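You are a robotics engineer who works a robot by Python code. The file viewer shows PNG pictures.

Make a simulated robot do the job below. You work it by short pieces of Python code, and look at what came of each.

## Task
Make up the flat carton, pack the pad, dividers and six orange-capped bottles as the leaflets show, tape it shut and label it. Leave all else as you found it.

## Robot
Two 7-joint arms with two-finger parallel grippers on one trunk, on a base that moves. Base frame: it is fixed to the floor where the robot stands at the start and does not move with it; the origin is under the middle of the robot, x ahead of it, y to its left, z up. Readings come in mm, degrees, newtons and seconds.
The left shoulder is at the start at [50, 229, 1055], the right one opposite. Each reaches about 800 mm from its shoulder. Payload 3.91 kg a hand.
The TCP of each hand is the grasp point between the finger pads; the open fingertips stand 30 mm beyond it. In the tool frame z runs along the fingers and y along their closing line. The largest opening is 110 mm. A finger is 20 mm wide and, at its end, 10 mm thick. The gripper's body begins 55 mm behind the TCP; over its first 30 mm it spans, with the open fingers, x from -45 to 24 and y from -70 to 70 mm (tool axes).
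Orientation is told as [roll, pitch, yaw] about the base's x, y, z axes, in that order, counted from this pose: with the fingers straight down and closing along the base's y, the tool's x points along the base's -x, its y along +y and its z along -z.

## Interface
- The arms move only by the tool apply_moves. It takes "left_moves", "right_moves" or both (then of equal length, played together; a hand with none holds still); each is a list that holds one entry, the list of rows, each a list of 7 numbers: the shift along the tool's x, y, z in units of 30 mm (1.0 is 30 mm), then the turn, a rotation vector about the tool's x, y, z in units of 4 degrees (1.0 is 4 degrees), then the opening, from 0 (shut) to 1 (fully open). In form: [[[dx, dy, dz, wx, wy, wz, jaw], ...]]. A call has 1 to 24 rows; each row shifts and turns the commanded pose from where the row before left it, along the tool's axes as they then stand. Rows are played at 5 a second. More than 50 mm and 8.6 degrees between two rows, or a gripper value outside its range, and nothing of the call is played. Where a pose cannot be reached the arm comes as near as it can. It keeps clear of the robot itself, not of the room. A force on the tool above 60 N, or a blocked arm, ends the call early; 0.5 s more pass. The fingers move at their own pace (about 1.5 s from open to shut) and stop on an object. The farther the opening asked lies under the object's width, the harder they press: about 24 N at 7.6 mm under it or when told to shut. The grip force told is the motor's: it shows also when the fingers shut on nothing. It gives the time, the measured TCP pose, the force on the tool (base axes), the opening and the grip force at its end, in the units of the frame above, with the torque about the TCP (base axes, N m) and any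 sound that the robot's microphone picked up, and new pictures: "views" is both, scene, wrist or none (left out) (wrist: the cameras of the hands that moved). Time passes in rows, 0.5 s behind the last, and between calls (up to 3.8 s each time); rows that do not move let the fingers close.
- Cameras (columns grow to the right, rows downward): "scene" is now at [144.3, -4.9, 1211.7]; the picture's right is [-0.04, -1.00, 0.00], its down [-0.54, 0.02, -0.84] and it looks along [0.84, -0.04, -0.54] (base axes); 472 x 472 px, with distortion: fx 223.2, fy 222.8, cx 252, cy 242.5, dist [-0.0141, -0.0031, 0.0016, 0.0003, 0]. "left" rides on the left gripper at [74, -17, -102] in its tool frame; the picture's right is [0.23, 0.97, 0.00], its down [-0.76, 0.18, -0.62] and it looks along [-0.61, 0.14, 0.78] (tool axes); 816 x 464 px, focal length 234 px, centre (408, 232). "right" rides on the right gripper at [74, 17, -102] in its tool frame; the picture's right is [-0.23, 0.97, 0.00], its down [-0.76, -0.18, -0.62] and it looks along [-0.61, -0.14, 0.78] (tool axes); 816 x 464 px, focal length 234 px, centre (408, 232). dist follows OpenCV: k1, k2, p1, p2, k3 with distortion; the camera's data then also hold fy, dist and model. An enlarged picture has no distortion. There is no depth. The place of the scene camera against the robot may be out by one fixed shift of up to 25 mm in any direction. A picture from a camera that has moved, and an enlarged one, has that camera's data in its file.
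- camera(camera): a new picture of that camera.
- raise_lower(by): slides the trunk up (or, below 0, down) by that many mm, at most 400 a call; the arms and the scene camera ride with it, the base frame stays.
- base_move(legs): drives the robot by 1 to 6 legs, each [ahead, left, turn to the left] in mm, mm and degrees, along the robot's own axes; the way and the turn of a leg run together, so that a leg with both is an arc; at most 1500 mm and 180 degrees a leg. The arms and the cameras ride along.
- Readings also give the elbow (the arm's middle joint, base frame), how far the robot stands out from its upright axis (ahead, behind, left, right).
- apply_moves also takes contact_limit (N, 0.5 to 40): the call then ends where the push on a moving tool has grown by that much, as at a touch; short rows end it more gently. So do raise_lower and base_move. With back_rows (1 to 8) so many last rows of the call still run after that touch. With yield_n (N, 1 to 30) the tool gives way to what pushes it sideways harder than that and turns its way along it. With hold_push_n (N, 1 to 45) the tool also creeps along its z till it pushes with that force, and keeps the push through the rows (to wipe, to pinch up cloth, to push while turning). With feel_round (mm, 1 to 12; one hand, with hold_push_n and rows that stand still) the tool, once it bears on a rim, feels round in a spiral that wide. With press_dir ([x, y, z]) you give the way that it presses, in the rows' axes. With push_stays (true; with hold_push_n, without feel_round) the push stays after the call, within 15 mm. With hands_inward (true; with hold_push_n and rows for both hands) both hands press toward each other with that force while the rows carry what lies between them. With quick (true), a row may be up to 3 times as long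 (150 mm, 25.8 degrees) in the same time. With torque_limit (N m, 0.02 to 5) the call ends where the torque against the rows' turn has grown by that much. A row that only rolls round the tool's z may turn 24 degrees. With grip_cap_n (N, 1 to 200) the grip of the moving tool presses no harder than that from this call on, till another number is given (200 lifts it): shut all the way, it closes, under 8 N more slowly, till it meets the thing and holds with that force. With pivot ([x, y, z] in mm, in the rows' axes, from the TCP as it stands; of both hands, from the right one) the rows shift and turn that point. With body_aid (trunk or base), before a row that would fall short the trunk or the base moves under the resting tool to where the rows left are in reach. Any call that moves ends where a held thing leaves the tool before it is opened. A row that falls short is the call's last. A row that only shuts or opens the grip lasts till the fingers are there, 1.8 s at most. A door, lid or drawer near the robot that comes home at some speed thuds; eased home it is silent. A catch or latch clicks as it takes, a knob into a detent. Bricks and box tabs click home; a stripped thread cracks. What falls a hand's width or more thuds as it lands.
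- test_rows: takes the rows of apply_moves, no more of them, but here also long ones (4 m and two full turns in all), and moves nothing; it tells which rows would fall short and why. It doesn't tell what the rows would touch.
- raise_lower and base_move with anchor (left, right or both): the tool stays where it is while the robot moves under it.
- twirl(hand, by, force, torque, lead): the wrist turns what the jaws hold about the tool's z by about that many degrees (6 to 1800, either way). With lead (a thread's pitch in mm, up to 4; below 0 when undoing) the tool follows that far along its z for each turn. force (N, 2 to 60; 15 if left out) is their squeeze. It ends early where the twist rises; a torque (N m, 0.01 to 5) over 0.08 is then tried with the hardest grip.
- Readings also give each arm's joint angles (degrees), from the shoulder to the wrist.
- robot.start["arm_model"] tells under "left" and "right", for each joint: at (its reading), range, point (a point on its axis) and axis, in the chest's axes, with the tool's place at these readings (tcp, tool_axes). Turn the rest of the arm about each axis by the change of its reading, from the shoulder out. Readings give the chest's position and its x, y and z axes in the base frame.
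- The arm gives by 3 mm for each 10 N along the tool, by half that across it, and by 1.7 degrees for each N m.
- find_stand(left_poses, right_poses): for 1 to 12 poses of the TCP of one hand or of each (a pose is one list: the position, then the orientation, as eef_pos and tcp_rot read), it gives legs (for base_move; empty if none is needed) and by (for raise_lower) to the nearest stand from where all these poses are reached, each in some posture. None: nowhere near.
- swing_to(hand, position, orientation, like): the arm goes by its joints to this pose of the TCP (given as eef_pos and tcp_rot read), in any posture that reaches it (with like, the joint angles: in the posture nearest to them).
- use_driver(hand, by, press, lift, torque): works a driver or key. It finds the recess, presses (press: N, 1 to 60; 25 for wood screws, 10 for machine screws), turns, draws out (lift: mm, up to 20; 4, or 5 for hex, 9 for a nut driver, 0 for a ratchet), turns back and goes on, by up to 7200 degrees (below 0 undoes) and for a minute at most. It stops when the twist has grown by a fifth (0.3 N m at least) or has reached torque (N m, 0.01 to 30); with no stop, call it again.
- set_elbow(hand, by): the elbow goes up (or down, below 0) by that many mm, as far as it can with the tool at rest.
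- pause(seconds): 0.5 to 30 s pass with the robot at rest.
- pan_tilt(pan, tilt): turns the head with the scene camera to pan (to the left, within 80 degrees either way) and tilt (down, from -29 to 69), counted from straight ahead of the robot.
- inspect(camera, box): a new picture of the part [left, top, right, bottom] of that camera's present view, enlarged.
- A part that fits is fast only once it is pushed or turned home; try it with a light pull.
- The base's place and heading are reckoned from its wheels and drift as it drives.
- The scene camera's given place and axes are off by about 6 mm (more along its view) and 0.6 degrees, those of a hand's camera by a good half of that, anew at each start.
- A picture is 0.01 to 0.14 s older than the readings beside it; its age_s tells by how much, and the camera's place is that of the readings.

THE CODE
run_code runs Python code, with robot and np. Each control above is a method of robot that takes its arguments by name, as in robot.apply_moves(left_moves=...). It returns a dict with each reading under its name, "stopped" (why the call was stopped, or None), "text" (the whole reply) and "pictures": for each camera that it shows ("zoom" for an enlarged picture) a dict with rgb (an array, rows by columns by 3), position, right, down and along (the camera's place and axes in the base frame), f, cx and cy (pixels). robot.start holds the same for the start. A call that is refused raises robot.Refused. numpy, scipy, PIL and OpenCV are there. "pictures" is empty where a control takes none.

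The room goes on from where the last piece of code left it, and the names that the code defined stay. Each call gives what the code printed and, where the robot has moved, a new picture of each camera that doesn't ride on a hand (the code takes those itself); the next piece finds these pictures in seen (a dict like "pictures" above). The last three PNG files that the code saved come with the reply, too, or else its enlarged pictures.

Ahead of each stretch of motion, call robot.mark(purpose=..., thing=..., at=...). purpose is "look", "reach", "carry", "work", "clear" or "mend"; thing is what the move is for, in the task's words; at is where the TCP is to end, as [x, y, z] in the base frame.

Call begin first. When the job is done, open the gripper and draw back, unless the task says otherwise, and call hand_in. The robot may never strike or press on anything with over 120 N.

Request:
begin()

```text
The code runs in /workdir/runs/start0.
time_s: 0.0
left_eef_pos: [509.5, 276.4, 1090.5]
left_tcp_rot: [0.0, -0.1, -0.1]
left_contact_force: [1.0, -0.7, -1.3]
left_moment: [-0.01, 0.02, 0.01]
left_width: 110.3
left_gripper_force: 0.1
left_joint angles: [112.0, 40.7, -82.8, 72.9, -79.6, 115.2, -144.4]
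left_elbow: [278.9, 417.1, 1149.6]
right_eef_pos: [373.2, -185.3, 1011.9]
right_tcp_rot: [0.1, 0.0, -0.1]
right_contact_force: [-0.2, 0.3, -0.6]
right_moment: [0.02, 0.03, -0.01]
right_width: 110.2
right_gripper_force: 0.1
right_joint angles: [91.4, 45.7, -62.0, 115.9, -75.5, 115.2, -106.2]
right_elbow: [278.2, -439.6, 1069.2]
trunk travel left (down, up): [-275.0, 228.0]
robot x, y, heading: [-1.6, -0.3, -0.0]
stands out: [558.0, 295.0, 481.0, 507.0]
chest position: [0.6, 0.1, 1055.1]
chest axes: [[1.0, 0.0, 0.0], [0.0, 1.0, 0.0], [0.0, 0.0, 1.0]]
head pan, tilt: [-2.5, 32.9]
at 0 s; pictures: scene
```

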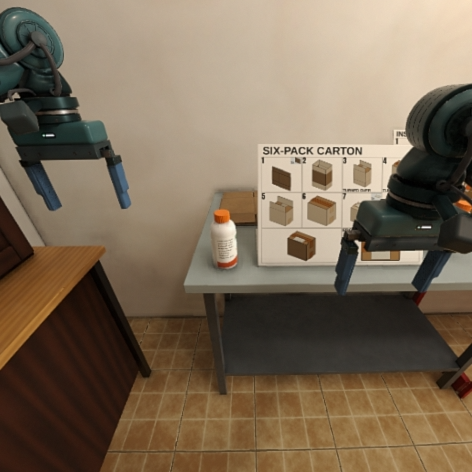

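```python
from PIL import Image
import os, json
print({k:v for k,v in robot.start.items() if k not in ('pictures','text')})
def save(p,name,scale=1):
    im=Image.fromarray(p['rgb'])
    if scale!=1: im=im.resize((int(im.width*scale),int(im.height*scale)),Image.LANCZOS)
    im.save(name)
r=robot.camera(camera='left'); save(r['pictures']['left'],'l.png')
r=robot.camera(camera='right'); save(r['pictures']['right'],'r.png')
r=robot.inspect(camera='scene',box=[250,125,440,275]); print(r['pictures']['zoom']['rgb'].shape); save(r['pictures']['zoom'],'z.png')
```

```text
{'stopped': None, 'time_s': 0.0, 'left_eef_pos': [509.5, 276.4, 1090.5], 'left_tcp_rot': [0.0, -0.1, -0.1], 'left_contact_force': [1.0, -0.7, -1.3], 'left_moment': [-0.01, 0.02, 0.01], 'left_width': 110.3, 'left_gripper_force': 0.1, 'left_joint angles': [112.0, 40.7, -82.8, 72.9, -79.6, 115.2, -144.4], 'left_elbow': [278.9, 417.1, 1149.6], 'right_eef_pos': [373.2, -185.3, 1011.9], 'right_tcp_rot': [0.1, 0.0, -0.1], 'right_contact_force': [-0.2, 0.3, -0.6], 'right_moment': [0.02, 0.03, -0.01], 'right_width': 110.2, 'right_gripper_force': 0.1, 'right_joint angles': [91.4, 45.7, -62.0, 115.9, -75.5, 115.2, -106.2], 'right_elbow': [278.2, -439.6, 1069.2], 'trunk travel left (down, up)': [-275.0, 228.0], 'robot x, y, heading': [-1.6, -0.3, -0.0], 'stands out': [558.0, 295.0, 481.0, 507.0], 'chest position': [0.6, 0.1, 1055.1], 'chest axes': [[1.0, 0.0, 0.0], [0.0, 1.0, 0.0], [0.0, 0.0, 1.0]], 'head pan, tilt': [-2.5, 32.9], 'arm_model': {'left': {'at': [111.97, 40.72, -82.81, 72.86, -79.57, 115.16, -144.44], 'range': [[-66.0, 170.0], [-23.0, 147.0], [-147.0, 147.0], [2.0, 144.0], [-164.0, 164.0], [-115.0, 115.0], [-172.0, 172.0]], 'point': [[50.0, 164.6, 0.0], [50.0, 229.0, 0.0], [115.4, 289.7, 26.4], [279.0, 416.2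, 95.1], [359.8, 382.6, 139.3], [509.9, 275.2, 226.2], [510.0, 275.2, 171.2]], 'axis': [[0.0, -1.0, 0.0], [-0.3742, 0.0, 0.9274], [-0.7029, -0.6523, -0.2836], [0.447, -0.0949, -0.8895], [-0.7359, 0.5263, -0.426], [0.5811, 0.8138, 0.0016], [-0.0017, -0.0008, 1.0]], 'slides': [False, False, False, False, False, False, False], 'tcp': [510.2, 275.3, 36.2], 'tool_axes': [[-1.0, -0.0006, -0.0017], [-0.0006, 1.0, 0.0008], [0.0017, 0.0008, -1.0]]}, 'right': {'at': [91.38, 45.69, -62.02, 115.9, -75.49, 115.16, -106.24], 'range': [[-66.0, 170.0], [-23.0, 147.0], [-147.0, 147.0], [2.0, 144.0], [-164.0, 164.0], [-115.0, 115.0], [-172.0, 172.0]], 'point': [[50.0, -164.6, 0.0], [50.0, -229.0, 0.0], [114.9, -295.6, 1.6], [278.9, -438.5, 14.9], [321.2, -362.7, 60.5], [372.8, -185.7, 147.9], [372.9, -185.6, 92.9]], 'axis': [[0.0, -1.0, 0.0], [0.024, 0.0, -0.9997], [0.6983, -0.7156, 0.0168], [-0.3569, -0.3277, 0.8748], [0.2531, 0.8675, 0.4282], [-0.9599, 0.2802, -0.0003], [0.0012, 0.0032, -1.0]], 'slides': [False, False, False, False, False, False, False], 'tcp': [373.0, -185.1, -42.1], 'tool_axes': [[-1.0, 0.0006, -0.0012], [0.0006, 1.0, 0.0032], [0.0012, 0.0032, -1.0]]}}}
(472, 472, 3)
at 0 s; pictures: l.png, r.png, z.png
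```

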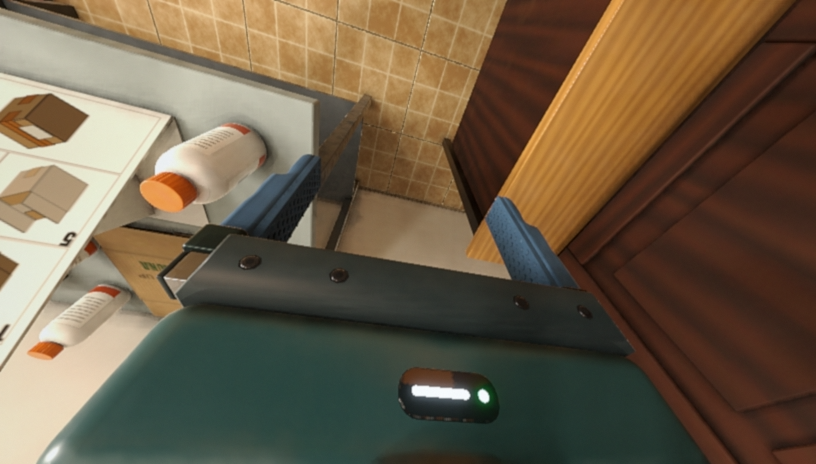

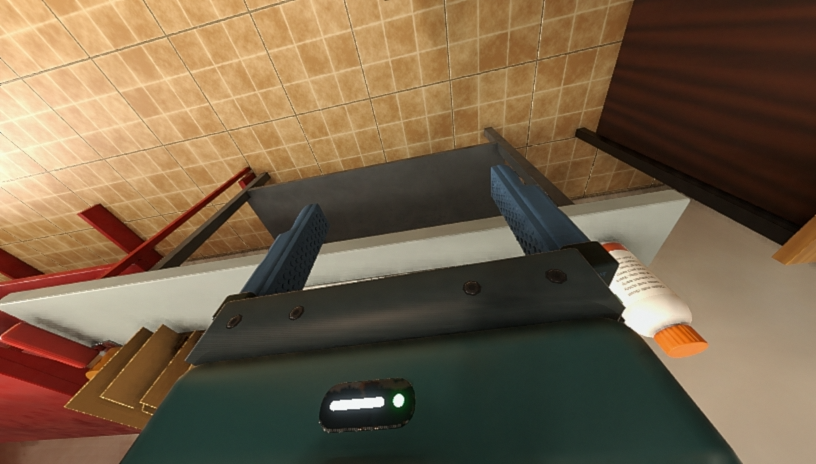

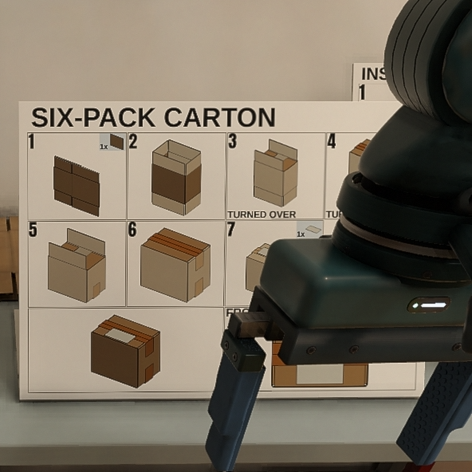

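```python
robot.mark(purpose='look',thing='table',at=[373,-185,1012])
r=robot.pan_tilt(pan=-40,tilt=30); print(r['text']); save(r['pictures']['scene'],'s.png',2)
```

```text
time_s: 1.4
left_eef_pos: [509.5, 276.4, 1090.5]
left_tcp_rot: [0.0, -0.1, -0.1]
left_contact_force: [-1.0, 0.0, 0.1]
left_moment: [0.0, 0.01, 0.01]
left_width: 110.3
left_gripper_force: 0.2
left_joint angles: [112.0, 40.7, -82.8, 72.9, -79.6, 115.2, -144.4]
left_elbow: [278.9, 417.1, 1149.6]
right_eef_pos: [373.2, -185.3, 1011.9]
right_tcp_rot: [0.1, 0.0, -0.1]
right_contact_force: [-0.3, 0.1, -0.5]
right_moment: [-0.01, 0.0, -0.03]
right_width: 110.2
right_gripper_force: 0.1
right_joint angles: [91.4, 45.7, -62.0, 115.9, -75.5, 115.2, -106.2]
right_elbow: [278.2, -440.3, 1069.6]
trunk travel left (down, up): [-275.0, 228.0]
robot x, y, heading: [-1.6, -0.3, -0.0]
stands out: [558.0, 295.0, 481.0, 507.0]
chest position: [0.6, 0.1, 1055.1]
chest axes: [[1.0, 0.0, 0.0], [0.0, 1.0, 0.0], [0.0, 0.0, 1.0]]
head pan, tilt: [-39.9, 30.0]
at 1 s; pictures: scene, s.png
```

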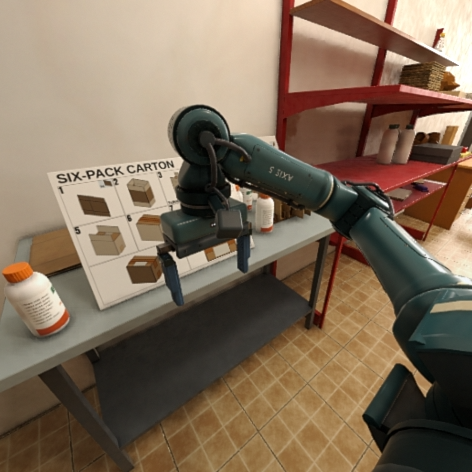

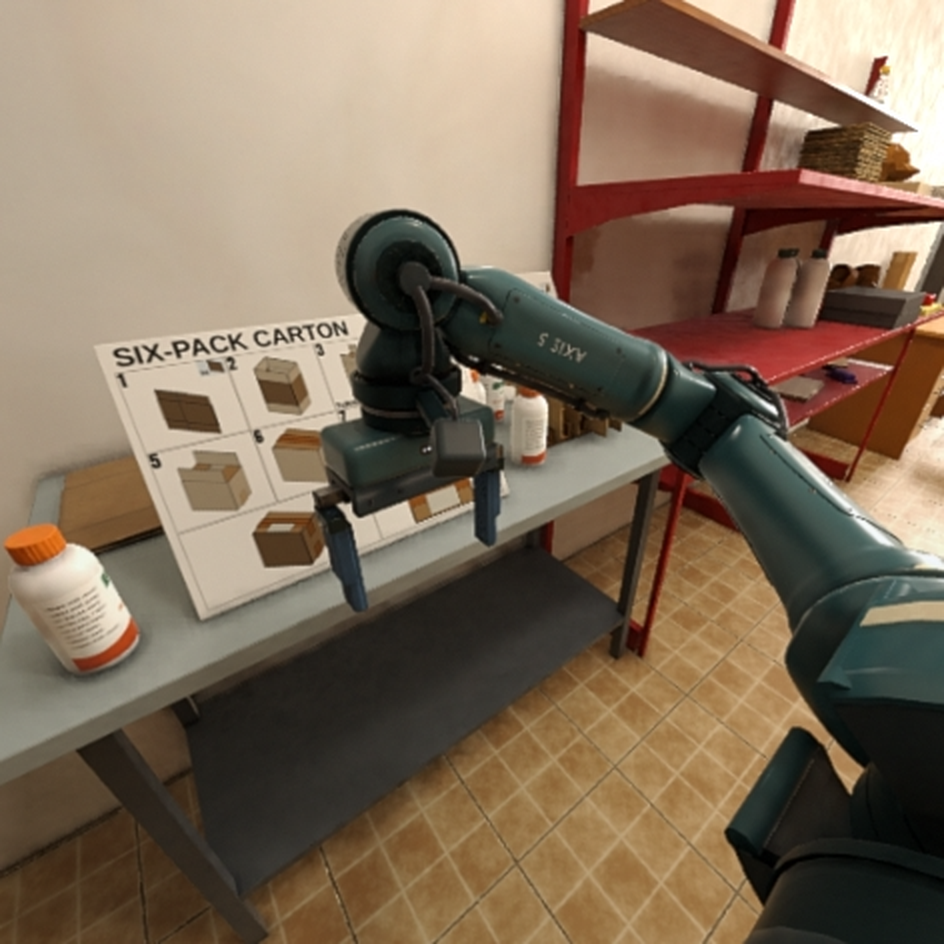

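```python
r=robot.pan_tilt(pan=55,tilt=30);  save(r['pictures']['scene'],'s.png',2)
```

```text
at 4 s; pictures: scene, s.png
```

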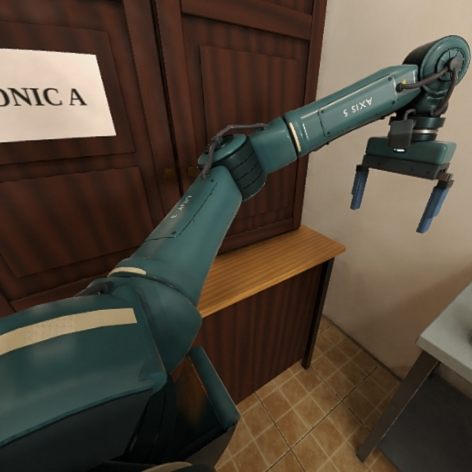

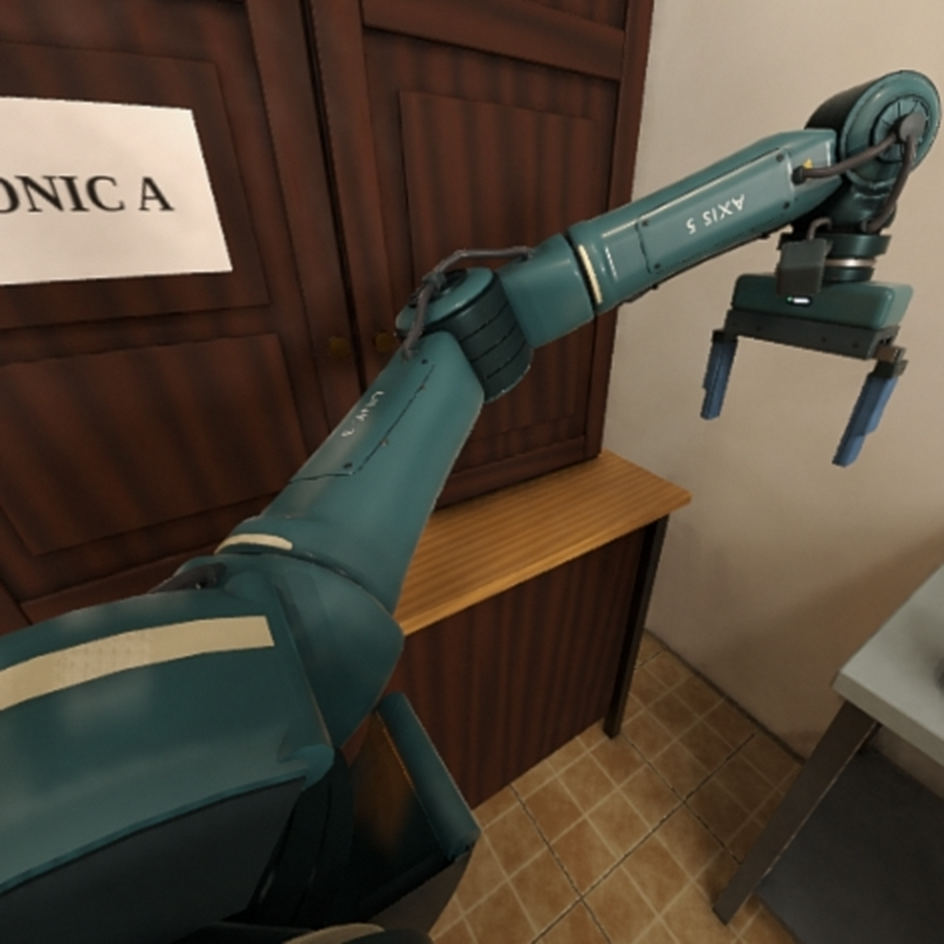

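```python
import cv2
from scipy.spatial.transform import Rotation as Rot
S0=robot.start['pictures']['scene']
print({k:v for k,v in S0.items() if k!='rgb'})
def ray(p,u,v):
    f=p['f']; fy=p.get('fy',f)
    if p.get('dist') is not None and np.any(p['dist']):
        K=np.array([[f,0,p['cx']],[0,fy,p['cy']],[0,0,1.]])
        x,y=cv2.undistortPoints(np.array([[[u,v]]],float),K,np.array(p['dist'],float))[0,0]
    else: x,y=(u-p['cx'])/f,(v-p['cy'])/fy
    d=np.array(p['right'])*x+np.array(p['down'])*y+np.array(p['along'])
    return np.array(p['position'],float),d/np.linalg.norm(d)
def hit(p,u,v,z=None,x=None,y=None):
    o,d=ray(p,u,v)
    if z is not None: t=(z-o[2])/d[2]
    elif x is not None: t=(x-o[0])/d[0]
    else: t=(y-o[1])/d[1]
    return o+t*d
def proj(p,P):
    P=np.atleast_2d(np.array(P,float))-np.array(p['position'])
    x=P@np.array(p['right']); y=P@np.array(p['down']); z=P@np.array(p['along'])
    x=x/z;y=y/z
    if p.get('dist') is not None and np.any(p['dist']):
        k1,k2,p1,p2,k3=p['dist']; r2=x*x+y*y; k=1+k1*r2+k2*r2*r2+k3*r2**3
        x,y=x*k+2*p1*x*y+p2*(r2+2*x*x), y*k+p1*(r2+2*y*y)+2*p2*x*y
    return np.stack([p['cx']+p['f']*x,p['cy']+p.get('fy',p['f'])*y],1)
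def tri(*obs):
    A=np.zeros((3,3));b=np.zeros(3);R=[]
    for p,u,v in obs:
        o,d=ray(p,u,v);M=np.eye(3)-np.outer(d,d);A+=M;b+=M@o;R.append((o,M))
    P=np.linalg.solve(A,b)
    return P,[round(float(np.linalg.norm(M@(P-o))),1) for o,M in R]
np.set_printoptions(precision=1,suppress=True,linewidth=150)
print('leg',hit(S0,222,393,z=0), hit(S0,440,386,z=0))
for z in (700,750,800,850): print(z,hit(S0,184,286,z=z),hit(S0,216,192,z=z),hit(S0,420,284,z=z), hit(S0,258,266,z=z))
print('wall',hit(S0,170,318,z=0))
print('cab',hit(S0,147,377,z=0))
```

```text
{'position': array([ 144.3,   -4.9, 1211.7]), 'right': array([-0.0429, -0.9991,  0.    ]), 'down': array([-0.5424,  0.0233, -0.8398]), 'along': array([ 0.839 , -0.0361, -0.5429]), 'f': 223.2, 'cx': 252.0, 'cy': 242.5, 'fy': 222.8, 'dist': array([-0.0141, -0.0031,  0.0016,  0.0003,  0.    ]), 'model': 'radial', 'age_s': 0.038}
leg [663.6 120.2   0. ] [ 640.8 -978.4    0. ]
700 [684.4 192.9 700. ] [1552.9  169.6  700. ] [ 659.8 -582.6  700. ] [776.9 -53.9 700. ]
750 [631.6 173.6 750. ] [1415.3  152.6  750. ] [ 609.4 -526.2  750. ] [715.1 -49.1 750. ]
800 [578.8 154.3 800. ] [1277.6  135.5  800. ] [ 559.  -469.7  800. ] [653.3 -44.3 800. ]
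850 [526.1 134.9 850. ] [1140.   118.5  850. ] [ 508.7 -413.3  850. ] [591.5 -39.6 850. ]
wall [1125.8  492.7    0. ]
cab [754.  515.1   0. ]
at 4 s; pictures: none, as the robot has not moved
```

```python
robot.mark(purpose='look',thing='table and leaflets',at=[373,-585,1212])
r=robot.raise_lower(by=200)
r=robot.pan_tilt(pan=0,tilt=42)
S1=r['pictures']['scene']
r=robot.base_move(legs=[[0,-400,0]]); print(r['text']); S2=r['pictures']['scene']; save(S1,'s1.png',2); save(S2,'s.png',2)
```

```text
time_s: 12.5
left_eef_pos: [509.8, -118.6, 1290.4]
left_tcp_rot: [0.0, -0.1, -0.2]
left_contact_force: [1.5, 0.2, 0.6]
left_moment: [-0.03, -0.02, -0.02]
left_width: 110.3
left_gripper_force: 0.2
left_joint angles: [111.7, 40.8, -82.5, 73.0, -79.7, 115.2, -144.4]
left_elbow: [277.9, 21.9, 1352.3]
right_eef_pos: [371.7, -577.2, 1213.1]
right_tcp_rot: [0.1, 0.0, -0.2]
right_contact_force: [-1.1, -0.6, 0.9]
right_moment: [-0.01, 0.0, 0.04]
right_width: 110.2
right_gripper_force: 0.1
right_joint angles: [91.3, 45.7, -62.0, 116.0, -75.6, 115.1, -106.2]
right_elbow: [276.2, -830.9, 1268.8]
trunk travel left (down, up): [-476.0, 27.0]
robot x, y, heading: [-1.5, -393.7, -0.0]
stands out: [558.0, 295.0, 481.0, 507.0]
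chest position: [-0.6, -392.8, 1256.0]
chest axes: [[1.0, -0.0017, 0.0], [0.0017, 1.0, -0.0002], [0.0, 0.0002, 1.0]]
head pan, tilt: [-0.1, 42.0]
at 12 s; pictures: scene, s1.png, s.png
```

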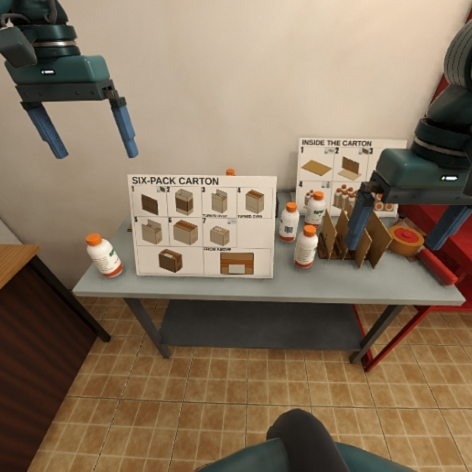

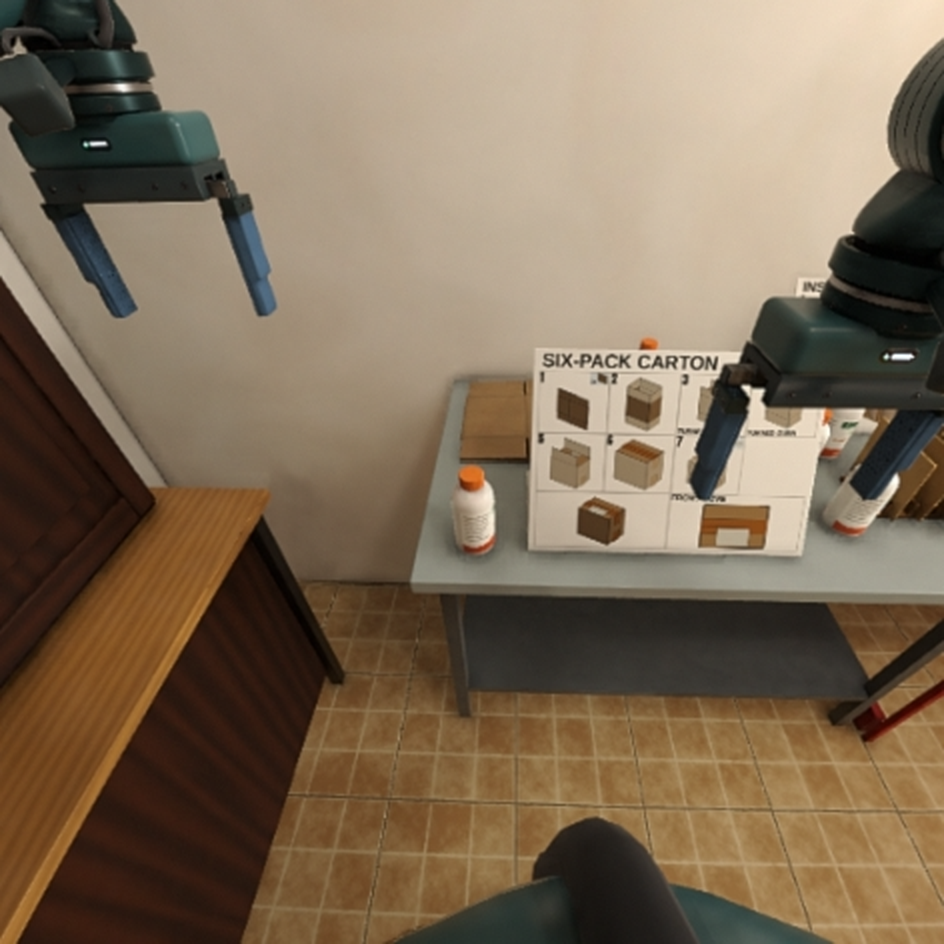

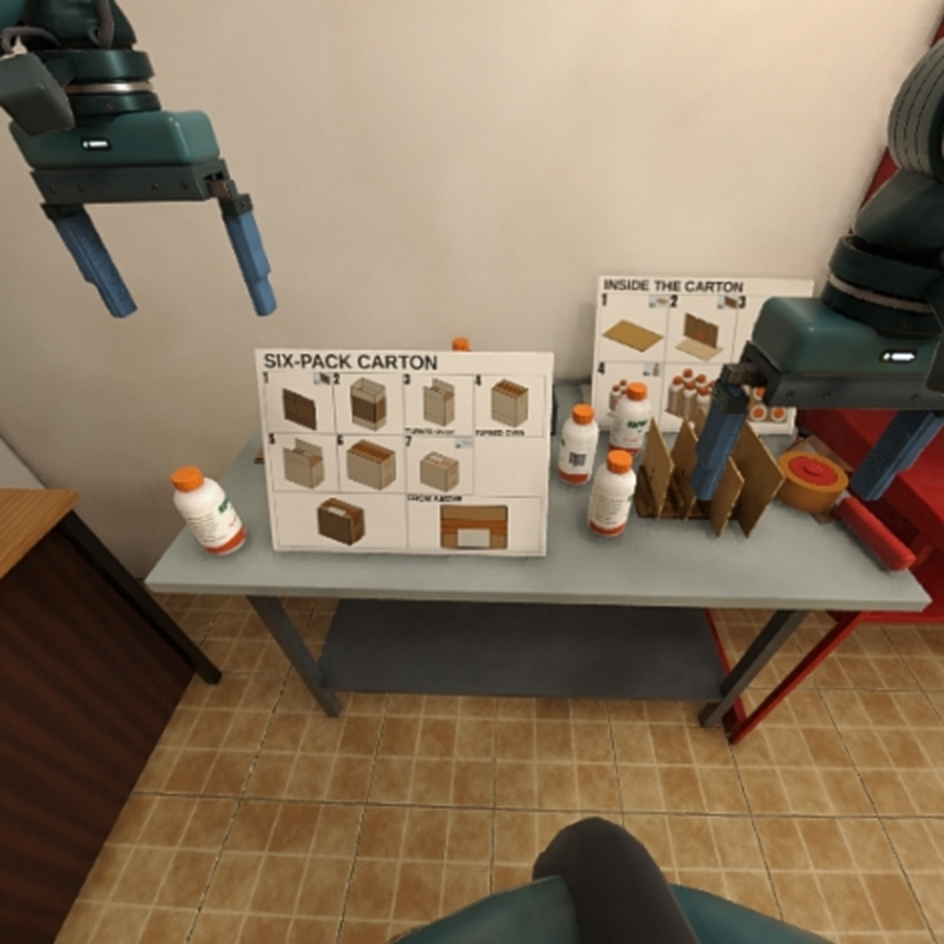

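```python
def zoom(box,name,cam='scene',scale=2):
    r=robot.inspect(camera=cam,box=[int(b) for b in box]); p=r['pictures']['zoom']; save(p,name,scale); return p
Z1=zoom([125,170,205,250],'z1.png')
Z2=zoom([198,170,278,250],'z2.png')
Z3=zoom([198,210,278,290],'z3.png')
```

```text
at 12 s; pictures: z1.png, z2.png, z3.png
```

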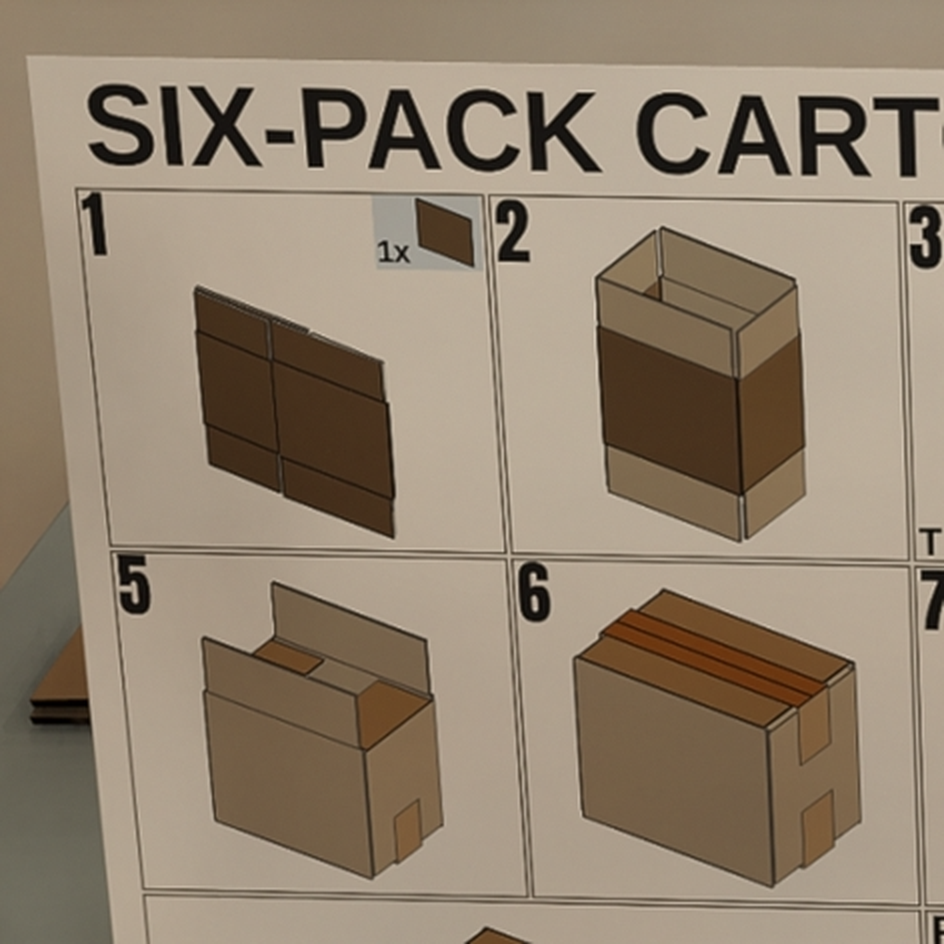

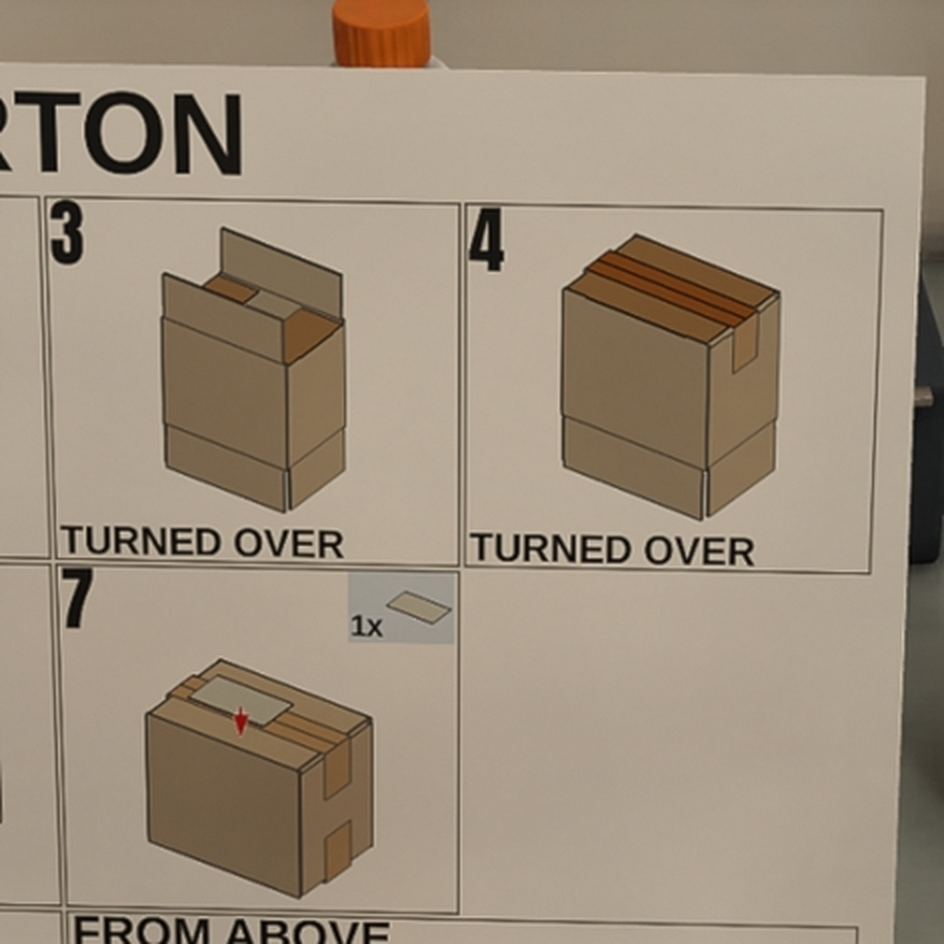

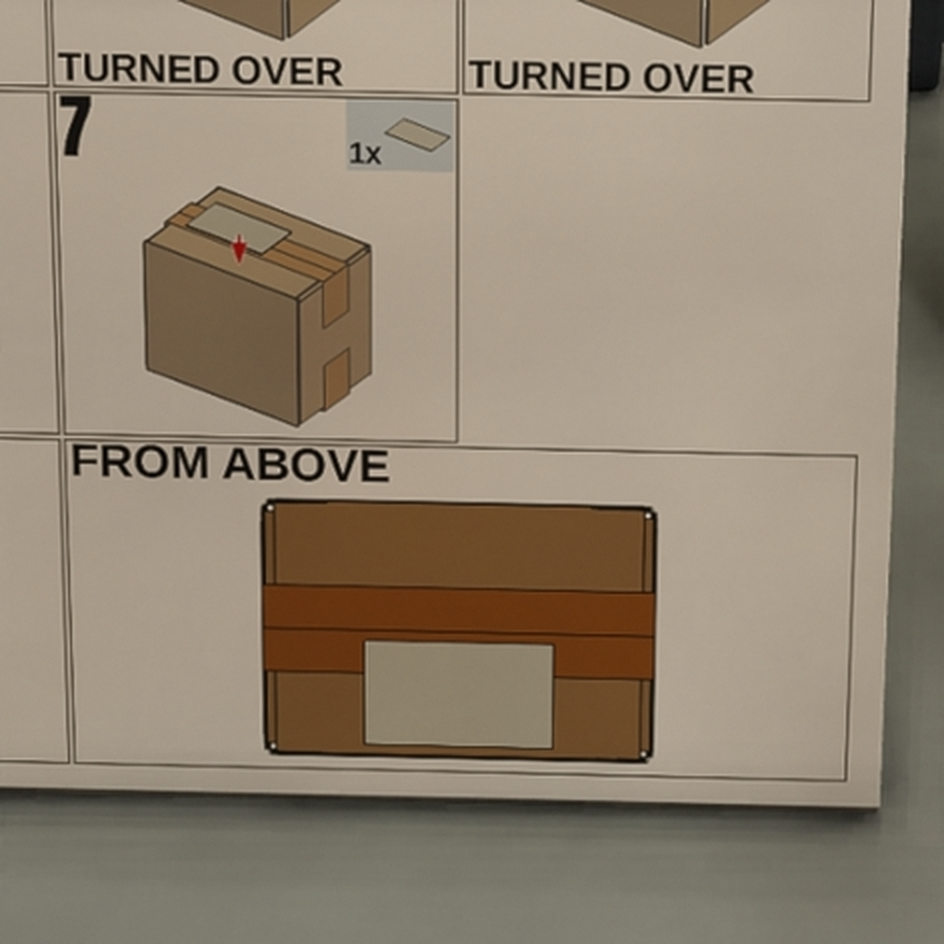

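```python
Z4=zoom([130,215,205,290],'z1.png')
Z5=zoom([292,130,412,250],'z2.png')
Z6=zoom([310,170,470,330],'z3.png')
```

```text
at 12 s; pictures: z1.png, z2.png, z3.png
```

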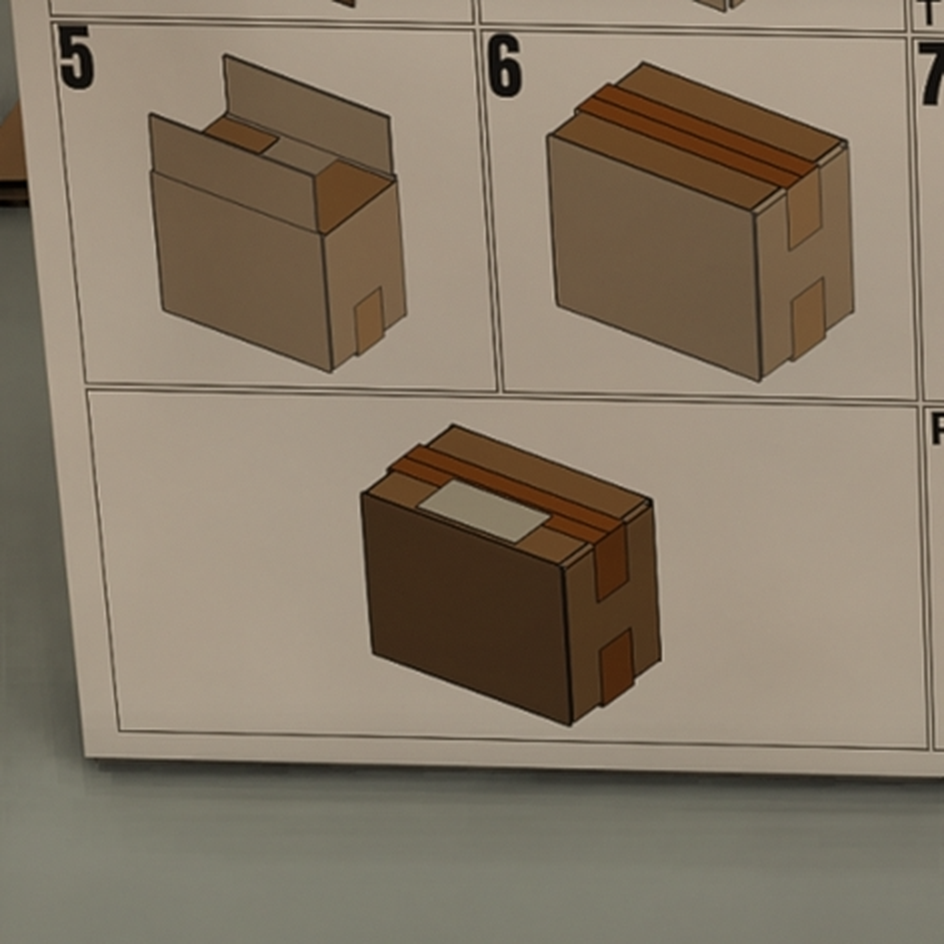

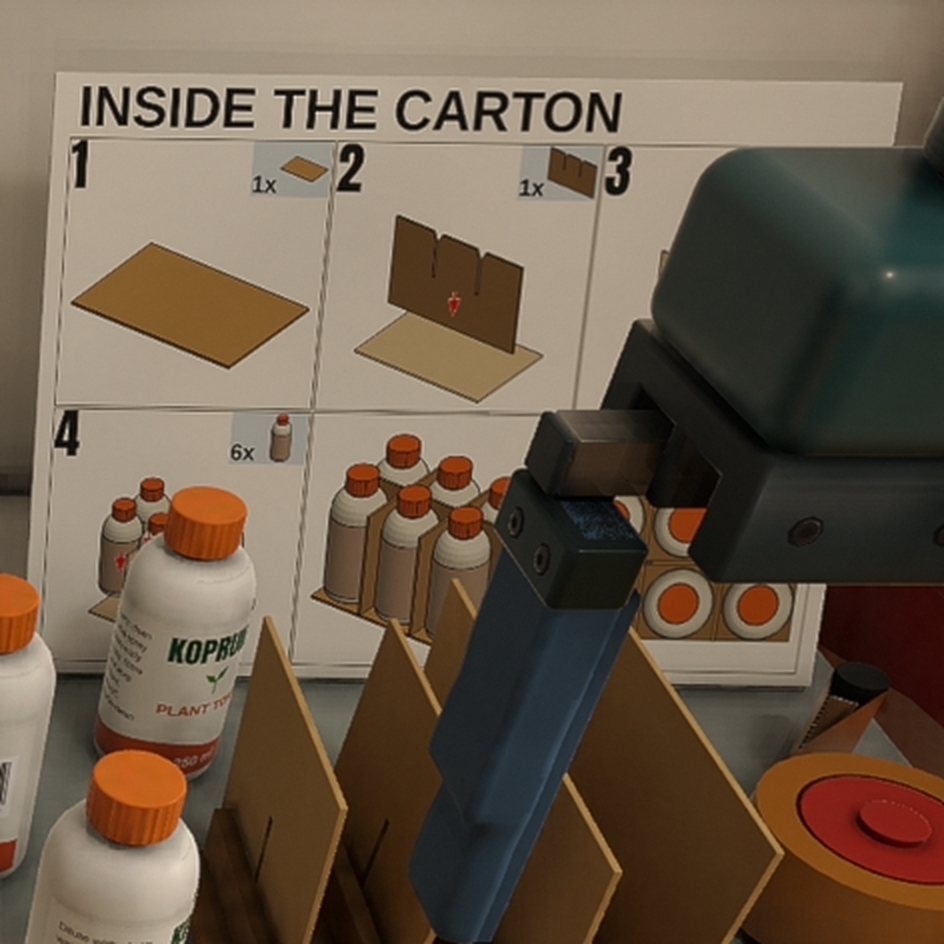

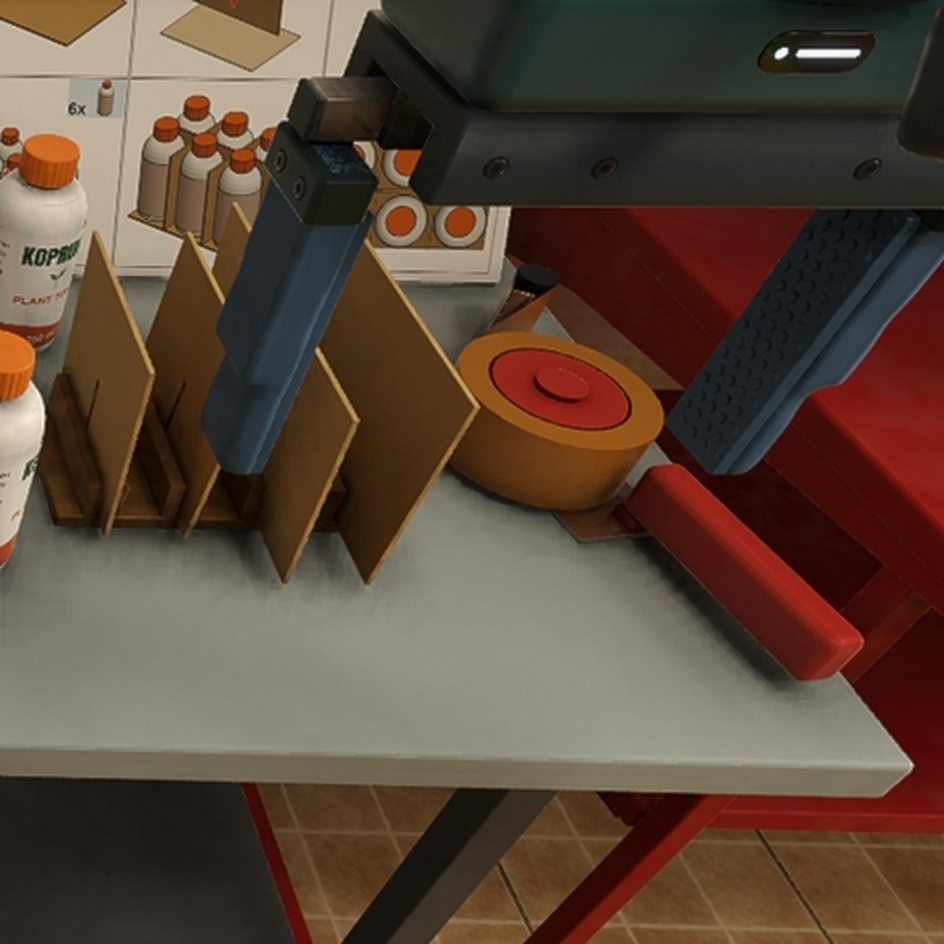

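```python
def T(a,b): 
    P,e=tri((S1,a[0]/2-.25,a[1]/2-.25),(S2,b[0]/2-.25,b[1]/2-.25)); return P,e
print('table FL top',T((411,583),(145,582)))
print('leaf1 TL',T((534,349),(255,349)))
print('leaf1 BL',T((527,550),(274,551)))
print('leaf1 BR',T((803,556),(547,557)))
print('bottle L cap',T((471,474),(186,475)))
print('bottle behind cap',T((649,342),(461,342)))
print('leaf2 TL',T((798,278),(598,276)))
print('carton FL',T((460,457),(255,459)))
r=robot.camera(camera='left'); L1=r['pictures']['left']; save(L1,'l.png',1.5)
r=robot.camera(camera='right'); save(r['pictures']['right'],'r.png',1.5)
```

```text
table FL top (array([524.5, 136. , 853.2]), [0.4, 0.4])
leaf1 TL (array([ 730.3,  -42.2, 1118.7]), [0.6, 0.6])
leaf1 BL (array([582.6, -35.5, 855.9]), [0.9, 0.9])
leaf1 BR (array([ 568.8, -459.5,  857.1]), [1.0, 1.0])
bottle L cap (array([600.2,  45.3, 996.9]), [0.4, 0.4])
bottle behind cap (array([1031.5, -304.6,  993.6]), [0.4, 0.4])
leaf2 TL (array([1055.3, -579. , 1118.1]), [0.2, 0.2])
carton FL (array([805.3,  84.3, 862.8]), [1.6, 1.6])
at 12 s; pictures: l.png, r.png
```

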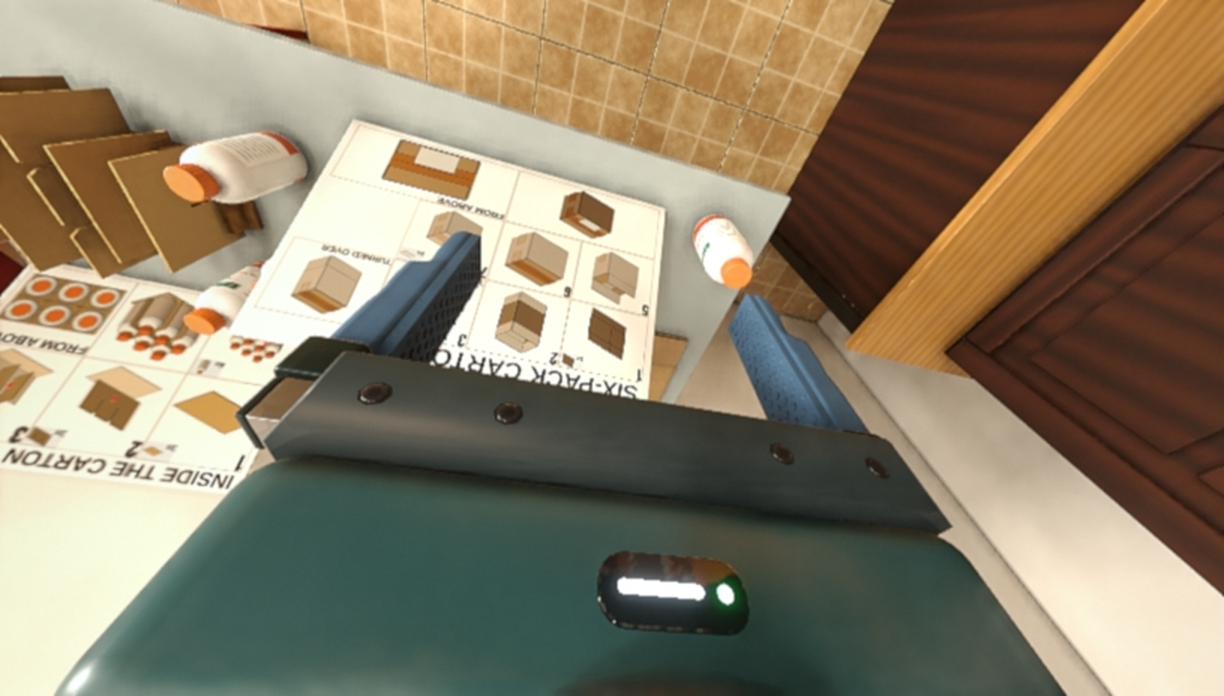

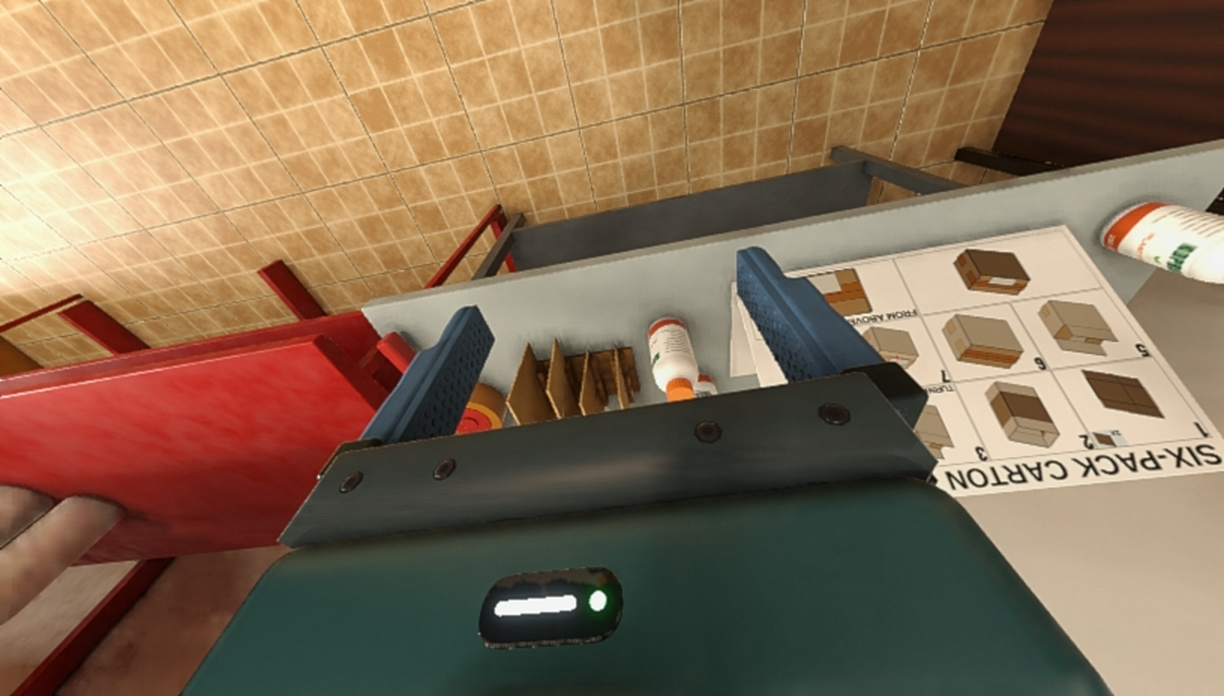

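```python
Z=zoom([0,165,170,335],'z1.png',cam='left',scale=1)
im=Image.open('z1.png').rotate(180); im=im.resize((im.width*2,im.height*2),Image.LANCZOS); im.save('z1.png')
r=robot.pan_tilt(pan=-80,tilt=30);  save(r['pictures']['scene'],'s.png',2)
```

```text
at 14 s; pictures: scene, z1.png, s.png
```

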